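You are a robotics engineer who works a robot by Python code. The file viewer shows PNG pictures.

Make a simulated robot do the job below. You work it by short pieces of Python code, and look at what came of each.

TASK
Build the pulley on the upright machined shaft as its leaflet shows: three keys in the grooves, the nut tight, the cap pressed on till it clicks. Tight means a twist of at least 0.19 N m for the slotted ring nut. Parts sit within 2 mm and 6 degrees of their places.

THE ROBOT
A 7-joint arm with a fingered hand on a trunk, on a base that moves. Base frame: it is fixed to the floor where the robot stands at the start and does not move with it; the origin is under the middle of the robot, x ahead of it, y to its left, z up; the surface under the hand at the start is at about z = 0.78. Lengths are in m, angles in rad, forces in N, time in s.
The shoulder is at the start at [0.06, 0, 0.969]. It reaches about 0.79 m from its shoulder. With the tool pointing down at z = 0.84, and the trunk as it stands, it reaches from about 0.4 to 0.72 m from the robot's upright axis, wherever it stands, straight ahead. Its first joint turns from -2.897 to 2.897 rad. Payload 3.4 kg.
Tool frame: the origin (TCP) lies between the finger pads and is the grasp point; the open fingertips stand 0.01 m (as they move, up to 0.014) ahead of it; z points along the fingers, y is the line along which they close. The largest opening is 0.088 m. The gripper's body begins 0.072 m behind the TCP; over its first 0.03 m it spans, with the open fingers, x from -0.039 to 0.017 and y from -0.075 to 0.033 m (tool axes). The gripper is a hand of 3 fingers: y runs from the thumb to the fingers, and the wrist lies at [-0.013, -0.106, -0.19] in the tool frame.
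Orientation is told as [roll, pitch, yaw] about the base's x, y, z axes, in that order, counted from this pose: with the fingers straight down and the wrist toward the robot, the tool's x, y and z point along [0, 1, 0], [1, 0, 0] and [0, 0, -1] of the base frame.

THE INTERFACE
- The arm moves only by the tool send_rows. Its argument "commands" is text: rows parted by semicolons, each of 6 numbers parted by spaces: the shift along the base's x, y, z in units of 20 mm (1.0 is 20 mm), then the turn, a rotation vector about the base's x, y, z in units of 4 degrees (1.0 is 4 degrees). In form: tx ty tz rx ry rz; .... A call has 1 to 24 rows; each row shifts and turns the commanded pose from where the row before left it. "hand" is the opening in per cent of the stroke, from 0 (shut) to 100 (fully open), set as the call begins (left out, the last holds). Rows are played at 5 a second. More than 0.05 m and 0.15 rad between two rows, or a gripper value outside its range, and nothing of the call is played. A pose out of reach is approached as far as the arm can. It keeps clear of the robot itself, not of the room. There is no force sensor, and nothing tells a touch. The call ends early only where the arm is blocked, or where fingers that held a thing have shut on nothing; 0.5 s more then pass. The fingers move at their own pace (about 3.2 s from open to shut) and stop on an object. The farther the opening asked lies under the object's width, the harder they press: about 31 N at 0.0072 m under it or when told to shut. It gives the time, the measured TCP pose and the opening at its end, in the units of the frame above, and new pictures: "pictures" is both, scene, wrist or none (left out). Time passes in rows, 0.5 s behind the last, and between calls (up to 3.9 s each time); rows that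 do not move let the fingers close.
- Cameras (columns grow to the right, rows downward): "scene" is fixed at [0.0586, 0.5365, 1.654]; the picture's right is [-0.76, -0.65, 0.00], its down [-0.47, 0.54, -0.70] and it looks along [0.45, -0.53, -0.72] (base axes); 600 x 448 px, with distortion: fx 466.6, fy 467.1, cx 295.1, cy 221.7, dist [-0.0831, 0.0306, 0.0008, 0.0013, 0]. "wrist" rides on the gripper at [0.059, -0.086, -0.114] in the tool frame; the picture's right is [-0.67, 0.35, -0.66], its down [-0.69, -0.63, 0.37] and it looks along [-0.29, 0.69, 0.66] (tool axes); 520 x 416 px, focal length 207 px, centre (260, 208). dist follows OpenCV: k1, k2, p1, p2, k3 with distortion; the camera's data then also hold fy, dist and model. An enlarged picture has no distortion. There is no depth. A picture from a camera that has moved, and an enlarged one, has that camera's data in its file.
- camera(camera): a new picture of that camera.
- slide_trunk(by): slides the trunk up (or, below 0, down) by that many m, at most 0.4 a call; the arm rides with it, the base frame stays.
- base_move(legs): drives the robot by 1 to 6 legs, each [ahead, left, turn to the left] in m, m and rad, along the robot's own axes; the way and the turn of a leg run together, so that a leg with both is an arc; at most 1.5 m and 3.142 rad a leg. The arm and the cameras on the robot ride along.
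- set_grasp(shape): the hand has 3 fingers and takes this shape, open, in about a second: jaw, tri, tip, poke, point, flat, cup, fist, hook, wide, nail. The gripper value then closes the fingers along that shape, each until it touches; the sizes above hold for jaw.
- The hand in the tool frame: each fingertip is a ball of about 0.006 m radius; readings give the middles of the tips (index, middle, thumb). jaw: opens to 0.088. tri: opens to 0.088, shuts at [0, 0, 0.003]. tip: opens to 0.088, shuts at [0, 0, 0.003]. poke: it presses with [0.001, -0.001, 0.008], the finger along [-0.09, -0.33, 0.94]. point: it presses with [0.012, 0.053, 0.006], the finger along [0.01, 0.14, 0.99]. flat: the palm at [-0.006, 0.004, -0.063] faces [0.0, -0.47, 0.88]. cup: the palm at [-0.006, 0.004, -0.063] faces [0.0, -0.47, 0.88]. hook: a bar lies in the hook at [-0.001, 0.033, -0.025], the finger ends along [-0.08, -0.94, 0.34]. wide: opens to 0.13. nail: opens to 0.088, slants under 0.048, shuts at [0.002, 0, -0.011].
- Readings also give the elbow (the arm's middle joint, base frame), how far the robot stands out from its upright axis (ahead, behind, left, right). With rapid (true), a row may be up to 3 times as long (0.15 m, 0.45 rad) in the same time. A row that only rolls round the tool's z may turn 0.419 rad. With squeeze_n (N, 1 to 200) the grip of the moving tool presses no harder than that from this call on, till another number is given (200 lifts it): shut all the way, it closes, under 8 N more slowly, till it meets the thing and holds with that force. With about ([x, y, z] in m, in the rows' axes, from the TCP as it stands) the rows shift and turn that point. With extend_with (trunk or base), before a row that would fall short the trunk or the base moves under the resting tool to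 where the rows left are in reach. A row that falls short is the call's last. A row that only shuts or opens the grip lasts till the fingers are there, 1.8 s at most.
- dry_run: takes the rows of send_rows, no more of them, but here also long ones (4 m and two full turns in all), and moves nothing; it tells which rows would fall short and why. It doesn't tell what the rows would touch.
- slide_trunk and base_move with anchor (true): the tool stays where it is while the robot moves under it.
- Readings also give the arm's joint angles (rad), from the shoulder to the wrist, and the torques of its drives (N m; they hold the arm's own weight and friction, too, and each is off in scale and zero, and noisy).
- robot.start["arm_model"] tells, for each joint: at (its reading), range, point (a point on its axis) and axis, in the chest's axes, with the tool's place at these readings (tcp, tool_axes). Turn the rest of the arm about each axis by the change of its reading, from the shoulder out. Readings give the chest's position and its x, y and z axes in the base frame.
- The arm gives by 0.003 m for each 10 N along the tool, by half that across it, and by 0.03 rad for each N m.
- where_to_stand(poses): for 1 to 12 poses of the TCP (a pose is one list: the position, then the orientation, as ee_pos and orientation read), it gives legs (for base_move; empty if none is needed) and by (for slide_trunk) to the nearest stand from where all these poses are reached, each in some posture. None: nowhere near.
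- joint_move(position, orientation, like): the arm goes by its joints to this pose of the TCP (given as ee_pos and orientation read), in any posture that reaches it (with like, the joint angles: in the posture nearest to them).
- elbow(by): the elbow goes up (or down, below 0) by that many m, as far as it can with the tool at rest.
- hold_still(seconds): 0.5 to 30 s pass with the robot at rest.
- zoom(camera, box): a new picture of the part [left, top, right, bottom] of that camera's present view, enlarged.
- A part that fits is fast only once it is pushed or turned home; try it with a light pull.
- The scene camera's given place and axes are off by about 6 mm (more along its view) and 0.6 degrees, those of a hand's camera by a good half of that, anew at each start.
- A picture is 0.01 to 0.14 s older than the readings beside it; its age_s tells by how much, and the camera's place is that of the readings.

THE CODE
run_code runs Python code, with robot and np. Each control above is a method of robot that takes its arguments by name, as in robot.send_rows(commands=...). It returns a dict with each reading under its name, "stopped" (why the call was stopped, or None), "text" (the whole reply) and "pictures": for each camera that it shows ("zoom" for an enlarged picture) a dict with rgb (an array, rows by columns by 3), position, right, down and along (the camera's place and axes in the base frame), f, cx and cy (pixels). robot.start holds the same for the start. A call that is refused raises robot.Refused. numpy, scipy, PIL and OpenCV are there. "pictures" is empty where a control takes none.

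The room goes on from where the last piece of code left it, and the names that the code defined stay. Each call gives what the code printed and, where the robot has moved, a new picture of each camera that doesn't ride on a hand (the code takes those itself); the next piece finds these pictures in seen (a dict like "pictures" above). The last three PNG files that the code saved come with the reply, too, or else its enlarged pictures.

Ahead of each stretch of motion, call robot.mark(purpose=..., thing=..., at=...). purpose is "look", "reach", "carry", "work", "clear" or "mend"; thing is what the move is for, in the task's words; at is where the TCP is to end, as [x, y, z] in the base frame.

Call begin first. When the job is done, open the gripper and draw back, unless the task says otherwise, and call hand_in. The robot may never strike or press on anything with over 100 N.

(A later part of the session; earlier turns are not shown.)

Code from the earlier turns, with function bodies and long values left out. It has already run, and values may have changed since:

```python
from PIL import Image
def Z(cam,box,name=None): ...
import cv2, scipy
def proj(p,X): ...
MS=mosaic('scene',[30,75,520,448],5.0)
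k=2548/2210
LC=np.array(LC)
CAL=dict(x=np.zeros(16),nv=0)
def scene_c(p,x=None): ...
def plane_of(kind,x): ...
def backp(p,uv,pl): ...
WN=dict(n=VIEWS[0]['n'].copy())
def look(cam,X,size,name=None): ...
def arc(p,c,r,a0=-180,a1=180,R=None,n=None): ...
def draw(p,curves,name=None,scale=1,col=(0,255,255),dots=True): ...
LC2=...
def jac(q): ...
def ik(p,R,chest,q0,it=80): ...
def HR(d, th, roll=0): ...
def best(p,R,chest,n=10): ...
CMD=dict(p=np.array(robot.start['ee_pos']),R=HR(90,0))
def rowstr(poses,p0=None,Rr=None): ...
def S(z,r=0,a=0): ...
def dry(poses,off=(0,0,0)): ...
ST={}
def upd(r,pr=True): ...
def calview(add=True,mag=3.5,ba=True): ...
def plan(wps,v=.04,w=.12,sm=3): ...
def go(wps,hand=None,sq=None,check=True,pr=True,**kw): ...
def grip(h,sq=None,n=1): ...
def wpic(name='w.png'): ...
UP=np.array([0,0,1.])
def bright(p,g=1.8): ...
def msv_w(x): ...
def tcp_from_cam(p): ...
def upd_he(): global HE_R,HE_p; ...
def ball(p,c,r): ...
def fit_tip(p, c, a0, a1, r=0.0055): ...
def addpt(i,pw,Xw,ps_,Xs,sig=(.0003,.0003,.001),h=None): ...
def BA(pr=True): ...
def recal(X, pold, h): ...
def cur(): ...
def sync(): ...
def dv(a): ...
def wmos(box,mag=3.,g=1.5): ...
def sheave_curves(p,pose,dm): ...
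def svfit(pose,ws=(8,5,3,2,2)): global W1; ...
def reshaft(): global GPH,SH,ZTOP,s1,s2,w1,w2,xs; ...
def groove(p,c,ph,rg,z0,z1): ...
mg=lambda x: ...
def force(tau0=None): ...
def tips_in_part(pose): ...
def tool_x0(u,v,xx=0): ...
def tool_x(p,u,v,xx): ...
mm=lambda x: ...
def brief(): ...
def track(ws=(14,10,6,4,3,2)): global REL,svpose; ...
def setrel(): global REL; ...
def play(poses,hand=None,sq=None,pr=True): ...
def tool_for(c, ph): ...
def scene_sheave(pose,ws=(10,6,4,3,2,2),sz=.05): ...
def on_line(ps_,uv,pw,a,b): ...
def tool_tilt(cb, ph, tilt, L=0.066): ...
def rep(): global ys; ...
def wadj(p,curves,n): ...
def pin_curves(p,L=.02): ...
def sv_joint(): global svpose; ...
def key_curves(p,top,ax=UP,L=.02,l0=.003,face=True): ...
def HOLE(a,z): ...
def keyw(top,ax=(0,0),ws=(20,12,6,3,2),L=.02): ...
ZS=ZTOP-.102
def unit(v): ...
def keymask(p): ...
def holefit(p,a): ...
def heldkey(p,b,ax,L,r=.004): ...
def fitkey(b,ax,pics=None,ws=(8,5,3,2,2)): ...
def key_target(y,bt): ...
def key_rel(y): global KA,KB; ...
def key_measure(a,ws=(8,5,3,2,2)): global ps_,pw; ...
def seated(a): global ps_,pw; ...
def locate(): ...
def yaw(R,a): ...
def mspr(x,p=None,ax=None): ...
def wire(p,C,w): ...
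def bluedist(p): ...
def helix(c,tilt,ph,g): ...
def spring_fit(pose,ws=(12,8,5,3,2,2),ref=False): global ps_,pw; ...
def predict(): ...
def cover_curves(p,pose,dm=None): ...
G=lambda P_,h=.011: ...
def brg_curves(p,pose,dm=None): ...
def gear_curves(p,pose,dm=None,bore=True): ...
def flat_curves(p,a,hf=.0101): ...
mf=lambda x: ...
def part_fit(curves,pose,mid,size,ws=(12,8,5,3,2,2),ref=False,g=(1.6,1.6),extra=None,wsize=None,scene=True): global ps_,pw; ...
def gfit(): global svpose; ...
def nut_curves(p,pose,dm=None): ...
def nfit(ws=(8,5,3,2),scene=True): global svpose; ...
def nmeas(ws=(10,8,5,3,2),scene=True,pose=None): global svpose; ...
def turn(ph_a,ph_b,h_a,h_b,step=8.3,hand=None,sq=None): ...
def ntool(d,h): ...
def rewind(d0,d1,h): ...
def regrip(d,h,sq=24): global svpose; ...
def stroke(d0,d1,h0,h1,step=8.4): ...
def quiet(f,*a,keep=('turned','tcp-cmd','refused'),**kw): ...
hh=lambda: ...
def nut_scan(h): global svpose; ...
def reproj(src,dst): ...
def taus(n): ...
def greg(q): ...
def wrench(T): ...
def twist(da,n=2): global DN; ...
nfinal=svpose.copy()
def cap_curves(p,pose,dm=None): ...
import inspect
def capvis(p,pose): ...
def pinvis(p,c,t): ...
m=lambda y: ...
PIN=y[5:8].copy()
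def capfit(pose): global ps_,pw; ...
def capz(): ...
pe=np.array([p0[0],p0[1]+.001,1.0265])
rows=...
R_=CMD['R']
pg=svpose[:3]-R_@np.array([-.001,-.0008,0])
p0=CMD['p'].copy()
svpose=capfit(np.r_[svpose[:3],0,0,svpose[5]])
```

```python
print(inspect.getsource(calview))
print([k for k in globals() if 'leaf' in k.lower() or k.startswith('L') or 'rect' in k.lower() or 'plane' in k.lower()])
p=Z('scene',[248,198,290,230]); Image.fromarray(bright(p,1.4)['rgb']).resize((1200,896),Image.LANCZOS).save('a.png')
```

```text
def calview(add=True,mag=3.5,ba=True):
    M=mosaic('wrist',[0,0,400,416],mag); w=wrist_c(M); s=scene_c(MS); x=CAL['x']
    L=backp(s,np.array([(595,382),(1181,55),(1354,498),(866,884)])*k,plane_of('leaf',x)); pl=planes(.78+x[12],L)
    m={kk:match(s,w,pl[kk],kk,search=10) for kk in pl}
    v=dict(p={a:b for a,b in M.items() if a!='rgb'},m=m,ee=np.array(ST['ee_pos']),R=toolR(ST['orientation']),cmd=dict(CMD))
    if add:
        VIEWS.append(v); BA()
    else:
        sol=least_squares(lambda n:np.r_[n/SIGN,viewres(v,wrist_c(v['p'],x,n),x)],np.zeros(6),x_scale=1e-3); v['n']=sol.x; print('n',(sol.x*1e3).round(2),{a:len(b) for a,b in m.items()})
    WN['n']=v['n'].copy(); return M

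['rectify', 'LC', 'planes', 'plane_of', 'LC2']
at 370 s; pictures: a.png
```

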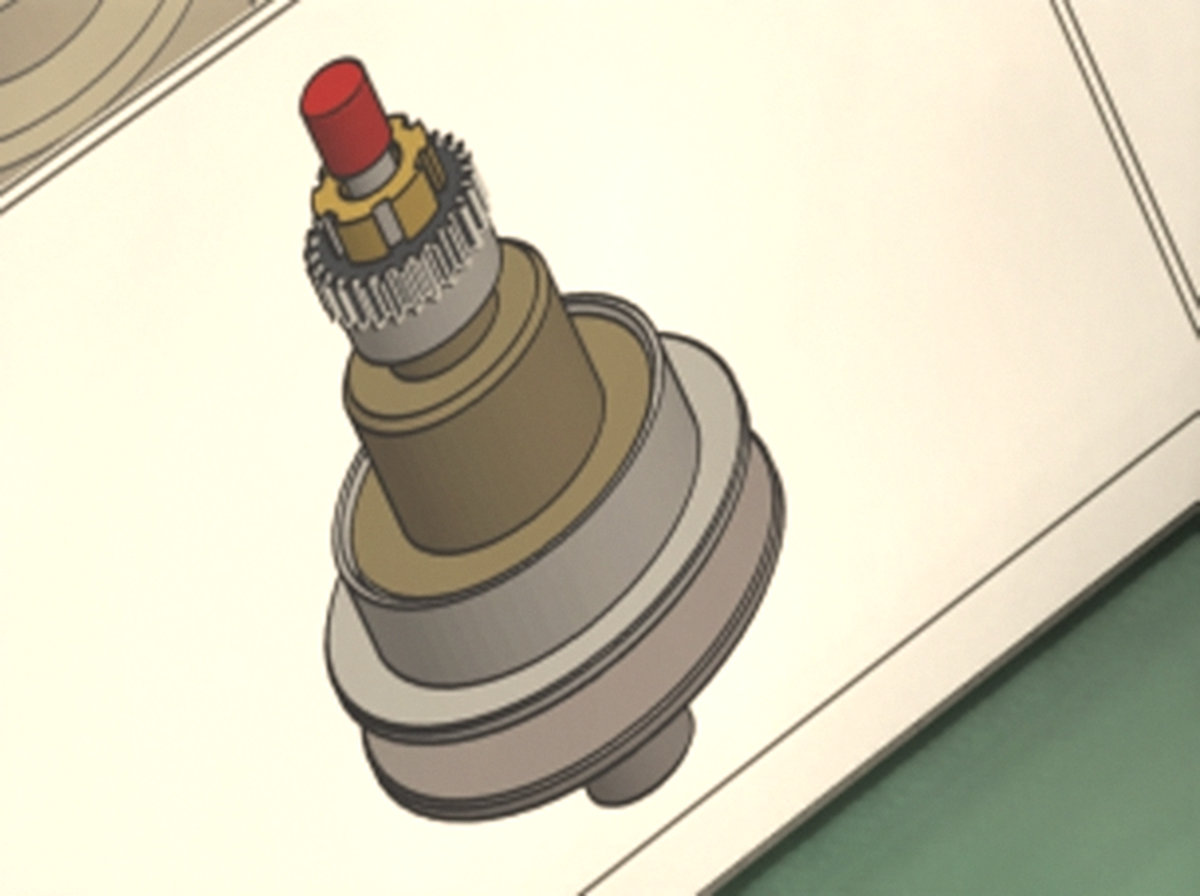

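```python
print(LC,LC2)
x=CAL['x']; s=scene_c(MS)
L=backp(s,np.array([(595,382),(1181,55),(1354,498),(866,884)])*k,plane_of('leaf',x)); print(L,k)
ims=[Z('scene',[252,198,284,230]) for i in range(4)]
pp=scene_c(ims[0]); pp['rgb']=np.mean([q['rgb'] for q in ims],0)
ex=(L[1]-L[0]+L[2]-L[3]); ex/=np.linalg.norm(ex); nn=np.cross(L[1]-L[0],L[3]-L[0]); nn/=np.linalg.norm(nn); ey=np.cross(nn,ex)
H_,W_=pp['rgb'].shape[:2]; c=backp(pp,np.array([[W_*.48,H_*.49]]),plane_of('leaf',x))[0]
N=1100; sc=.085/N
u,v=np.meshgrid(np.arange(800)-400,np.arange(N)-N/2); X=c+sc*(u[...,None]*ex+v[...,None]*ey)
uv=proj(pp,X.reshape(-1,3)).reshape(N,800,2).astype(np.float32)
RI=cv2.remap(pp['rgb'].astype(np.float32),uv[...,0],uv[...,1],cv2.INTER_CUBIC)
Image.fromarray(np.clip(RI*1.3,0,255).astype(np.uint8)).save('a.png')
```

```text
[[ 0.784   0.1393  1.0517]
 [ 0.7728 -0.2769  1.0508]
 [ 0.6252 -0.2724  0.7946]
 [ 0.6351  0.1442  0.7915]] [[ 0.7891  0.1371  1.0467]
 [ 0.7822 -0.2837  1.0469]
 [ 0.6319 -0.2813  0.7876]
 [ 0.6384  0.1398  0.7851]]
[[ 0.7879  0.1363  1.0467]
 [ 0.7805 -0.2845  1.0462]
 [ 0.6308 -0.282   0.7869]
 [ 0.6369  0.1396  0.7852]] 1.1529411764705881
at 370 s; pictures: a.png
```

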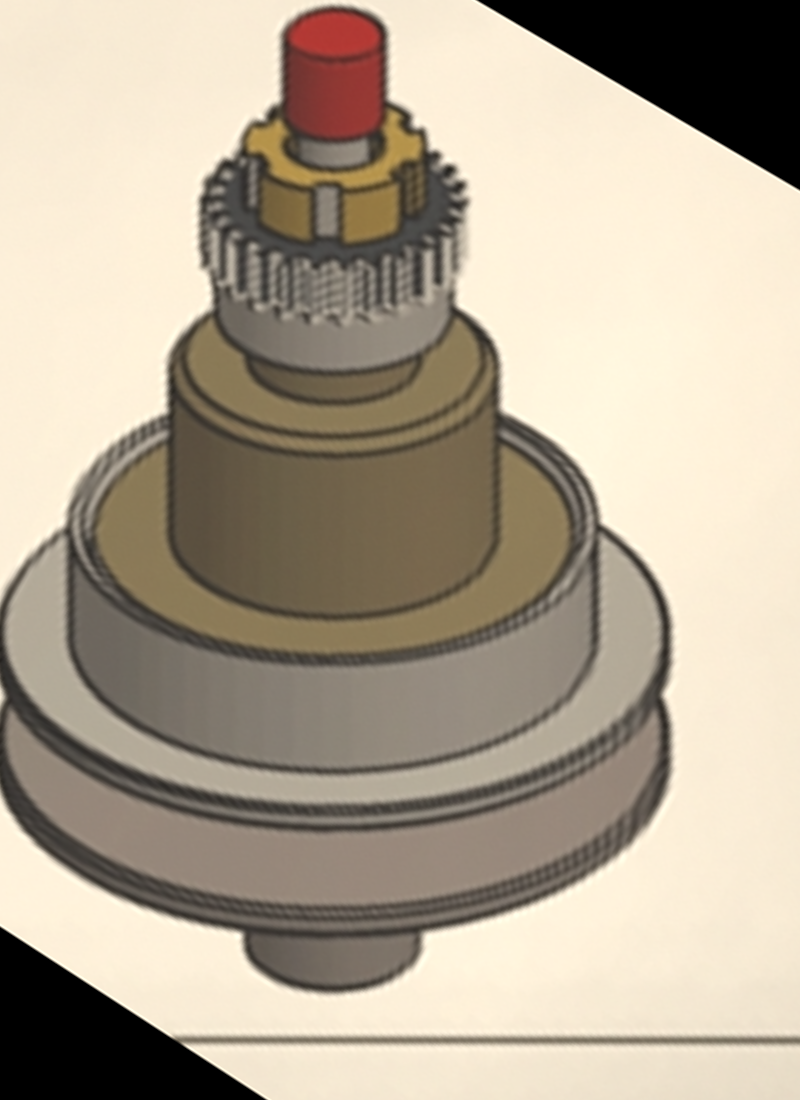

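```python
p0=CMD['p'].copy(); pe=np.array([.40,-.10,1.14])
robot.mark(purpose='clear',thing='cap',at=[float(x) for x in pe])
ps=[(p0-.0015*UP,R_),(p0-.002*UP,R_),(p0-.002*UP,R_),(p0-.001*UP,R_)]+plan([(p0+.012*UP,R_,.006),(p0+.05*UP,R_,.018),(pe,HR(100,0),.025)])
dry(ps); print(len(ps))
play(ps,hand=100)
wrench(ST['joint torques'])
locate(); c1=capz()
svpose=capfit(np.r_[svpose[:3],0,0,svpose[5]]); Image.open('a.png').save('b.png')
nf=part_fit(nut_curves,nfinal,.007,.08,ws=(5,3,2,2),g=(1.4,1.4),ref=True); print(np.degrees(nfinal[5]))
```

```text
every row is in reach
14
t 373.8 stop None ee [0.3998, -0.1024, 1.14] d_mm [-0.2 -2.4  0. ] d_mrad [-2.6 -2.5  3.5] w 0.0814 
 q [0.22, -0.284, -0.651, 1.963, 0.428, 1.1, -1.189] tau [-0.19, -1.9, 0.52, -6.98, 0.42, -0.16, 0.01] 
 tips [[0.0049, 0.0486, 0.003], [-0.0097, 0.05, 0.0029], [-0.0004, -0.0497, 0.0013]] chest [0.0793, 0.1098, 1.0876]
hand exerts F [ 0.1 -0.   0.4] M [ 0.017 -0.004  0.042] sd Mz 0.048 tool F [-0.1  0.1 -0.4]
n [-1.08 -0.13 -0.27 -0.68 -1.15 -1.13] {'table': 114, 'leaf': 85}
sync [ 0.4  -1.37 -0.08] [-1.7 -2.3  1.4]
cap z [array([-17.89,  -0.07]), array([-17.89,  -0.05]), array([-17.9 ,  -0.06])]
inl ['37/40', '17/32', '28/30', '25/30', '25/25', '30/30'] sd [0.03 0.02 0.03 2.25 2.91]
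cap rel pin top [ -0.01  -0.47 -18.04] moved in hand [ 0.13 -0.22 -0.13] tilt [-1.5 -3.2]
pos [ 0.4543 -0.1214  0.9918] rel shaft [ 0.34 -0.02 62.56] moved [-0.14 -0.31 -0.23] tilt [ 1.  -0.4] ph 32.47 n [-0.09  0.1  -0.16  0.07  0.08  0.01]
32.1640179945457
at 378 s; pictures: scene, b.png, a.png
```

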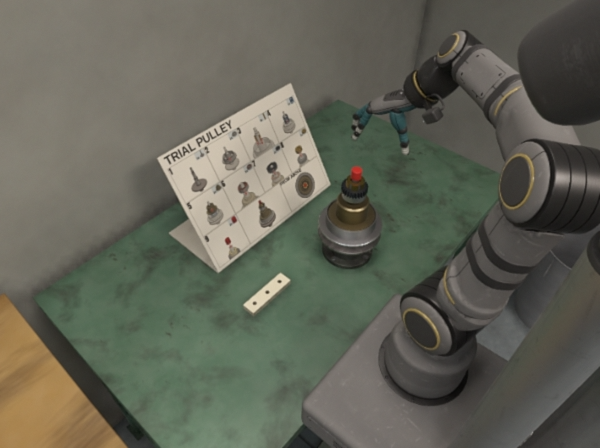

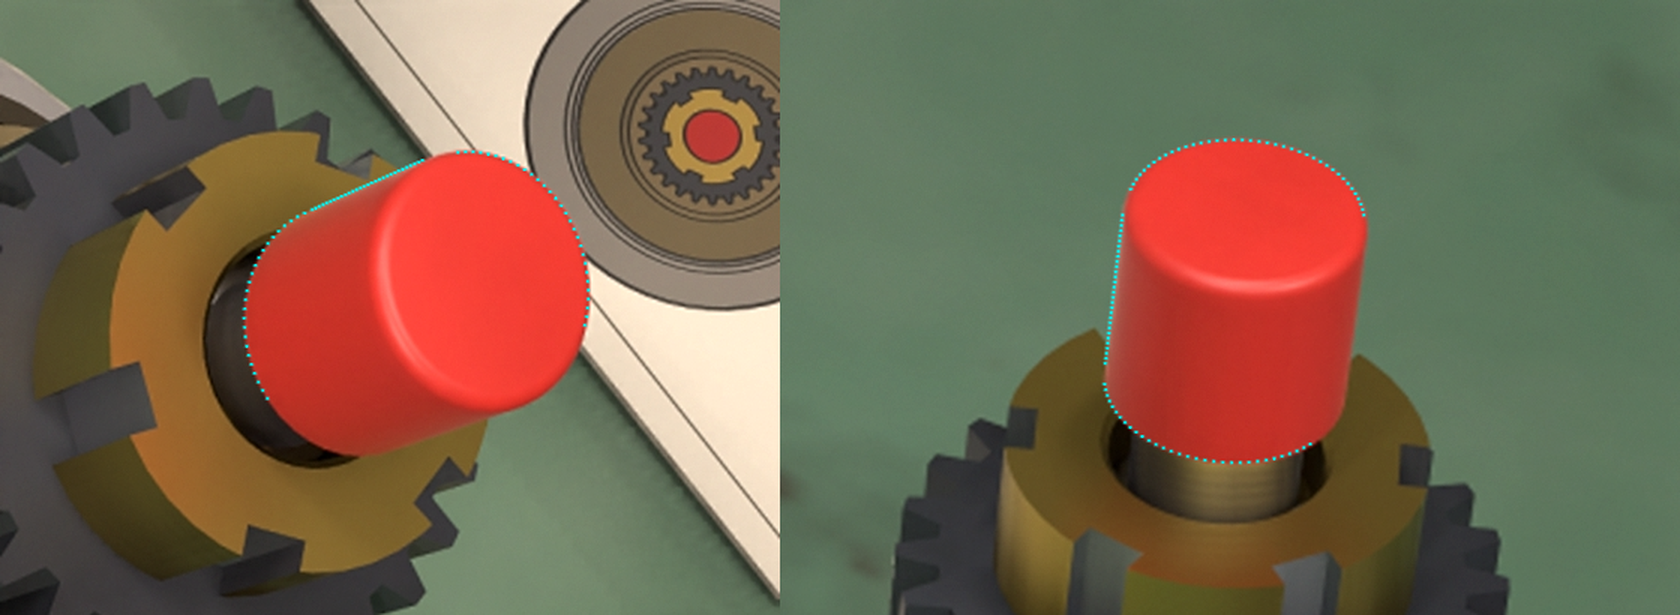

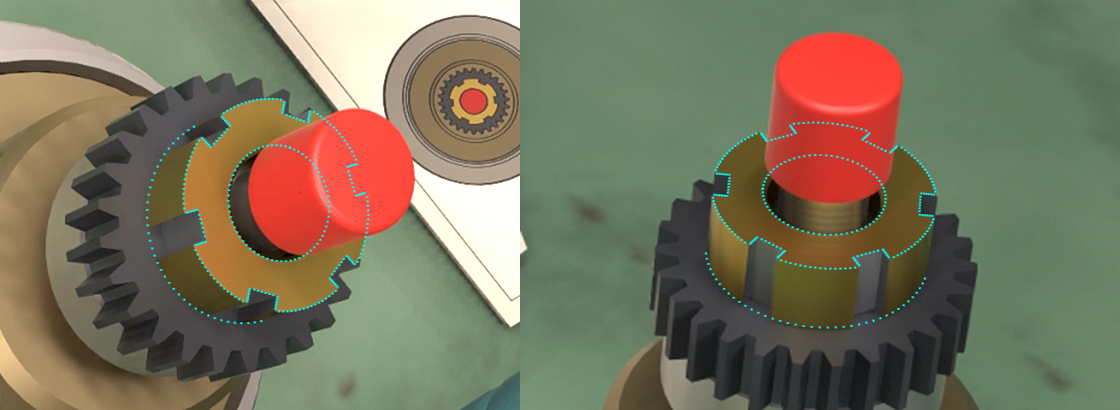

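```python
gf=part_fit(gear_curves,np.r_[S(ZS+.0479)+[.0003,0,0],0,0,np.radians(-3.3)],.007,.09,ws=(4,3,2,2),g=(1.8,1.8),ref=True)
for i in range(2): nf=part_fit(nut_curves,nfinal,.007,.07+.02*i,ws=(5,3,2,2),g=(1.4,1.4),ref=True)
p=bright(look('scene',S(ZS-.01),.27),1.3); off=np.array([.0003,0,0])
Cs=[arc(p,S(ZS+z/1e3)+off,r/1e3,-70,70,n=25) for z,r in[(84.4,11.2),(76.7,20.2),(33.1,26),(20.5,33),(-23.8,36.5),(-23.3,59),(-50.9,59)]]
im=draw(p,Cs); Image.fromarray(np.hstack([p['rgb'][:,130:470],im[:,130:470]])).resize((1360,896),Image.LANCZOS).save('a.png')
```

```text
pos [ 0.4542 -0.1213  0.977 ] rel shaft [ 0.25  0.11 47.74] moved [-0.05  0.11 -0.16] tilt [0.1 0. ] ph -3.1 n [ 0.02  0.02 -0.02  0.01 -0.02 -0.01]
pos [ 0.4542 -0.1213  0.992 ] rel shaft [ 0.2   0.09 62.73] moved [-0.27 -0.21 -0.06] tilt [1.6 0.7] ph 32.43 n [ 0.03  0.02  0.01  0.02 -0.02  0.01]
pos [ 0.4542 -0.1212  0.992 ] rel shaft [ 0.22  0.14 62.79] moved [-0.26 -0.16  0.  ] tilt [ 2.3 -0.2] ph 32.47 n [ 0.06  0.05 -0.02  0.03 -0.02  0.02]
at 384 s; pictures: a.png
```

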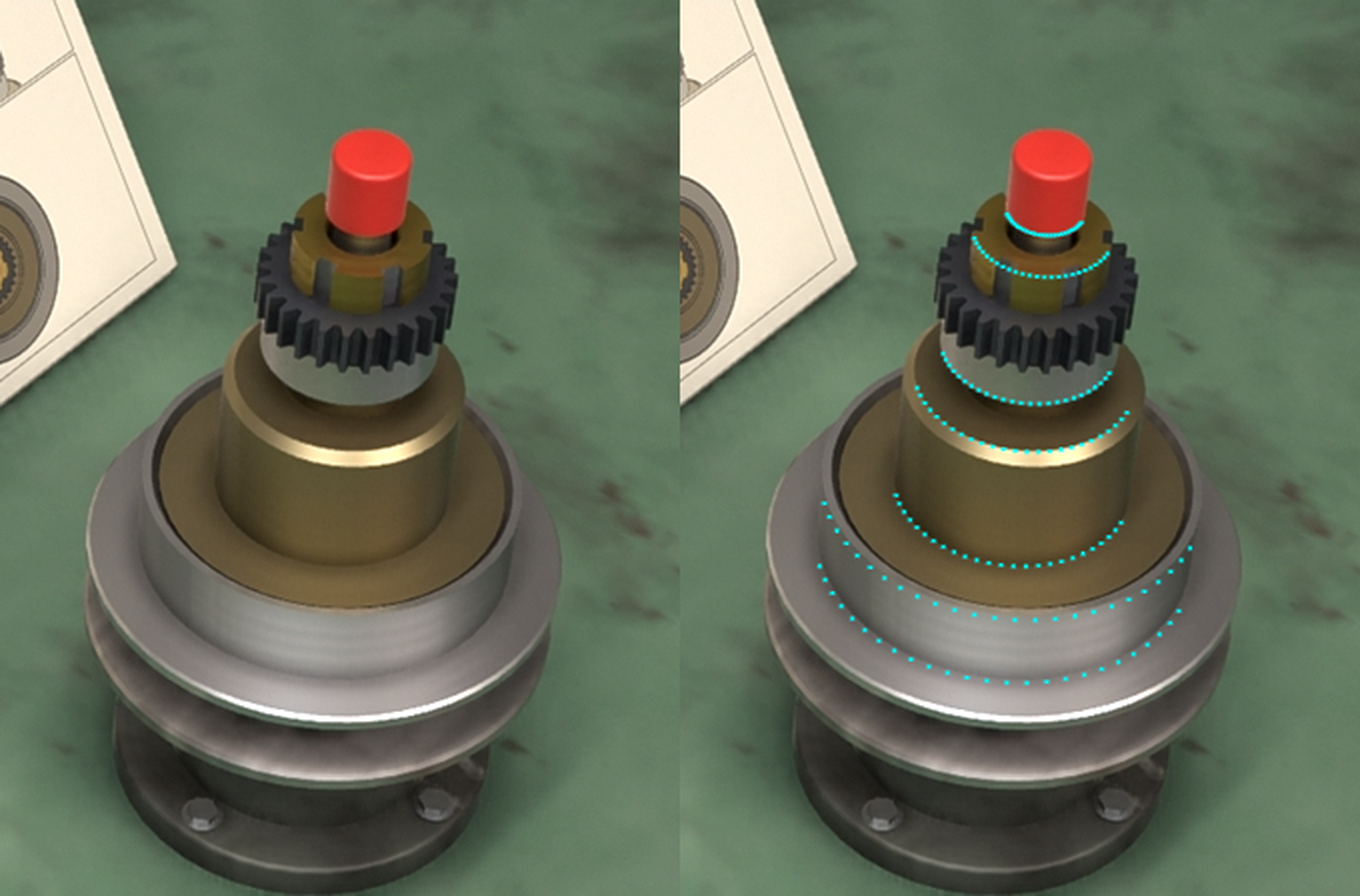

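Request:
hand_in()

```text
Handed in.
```

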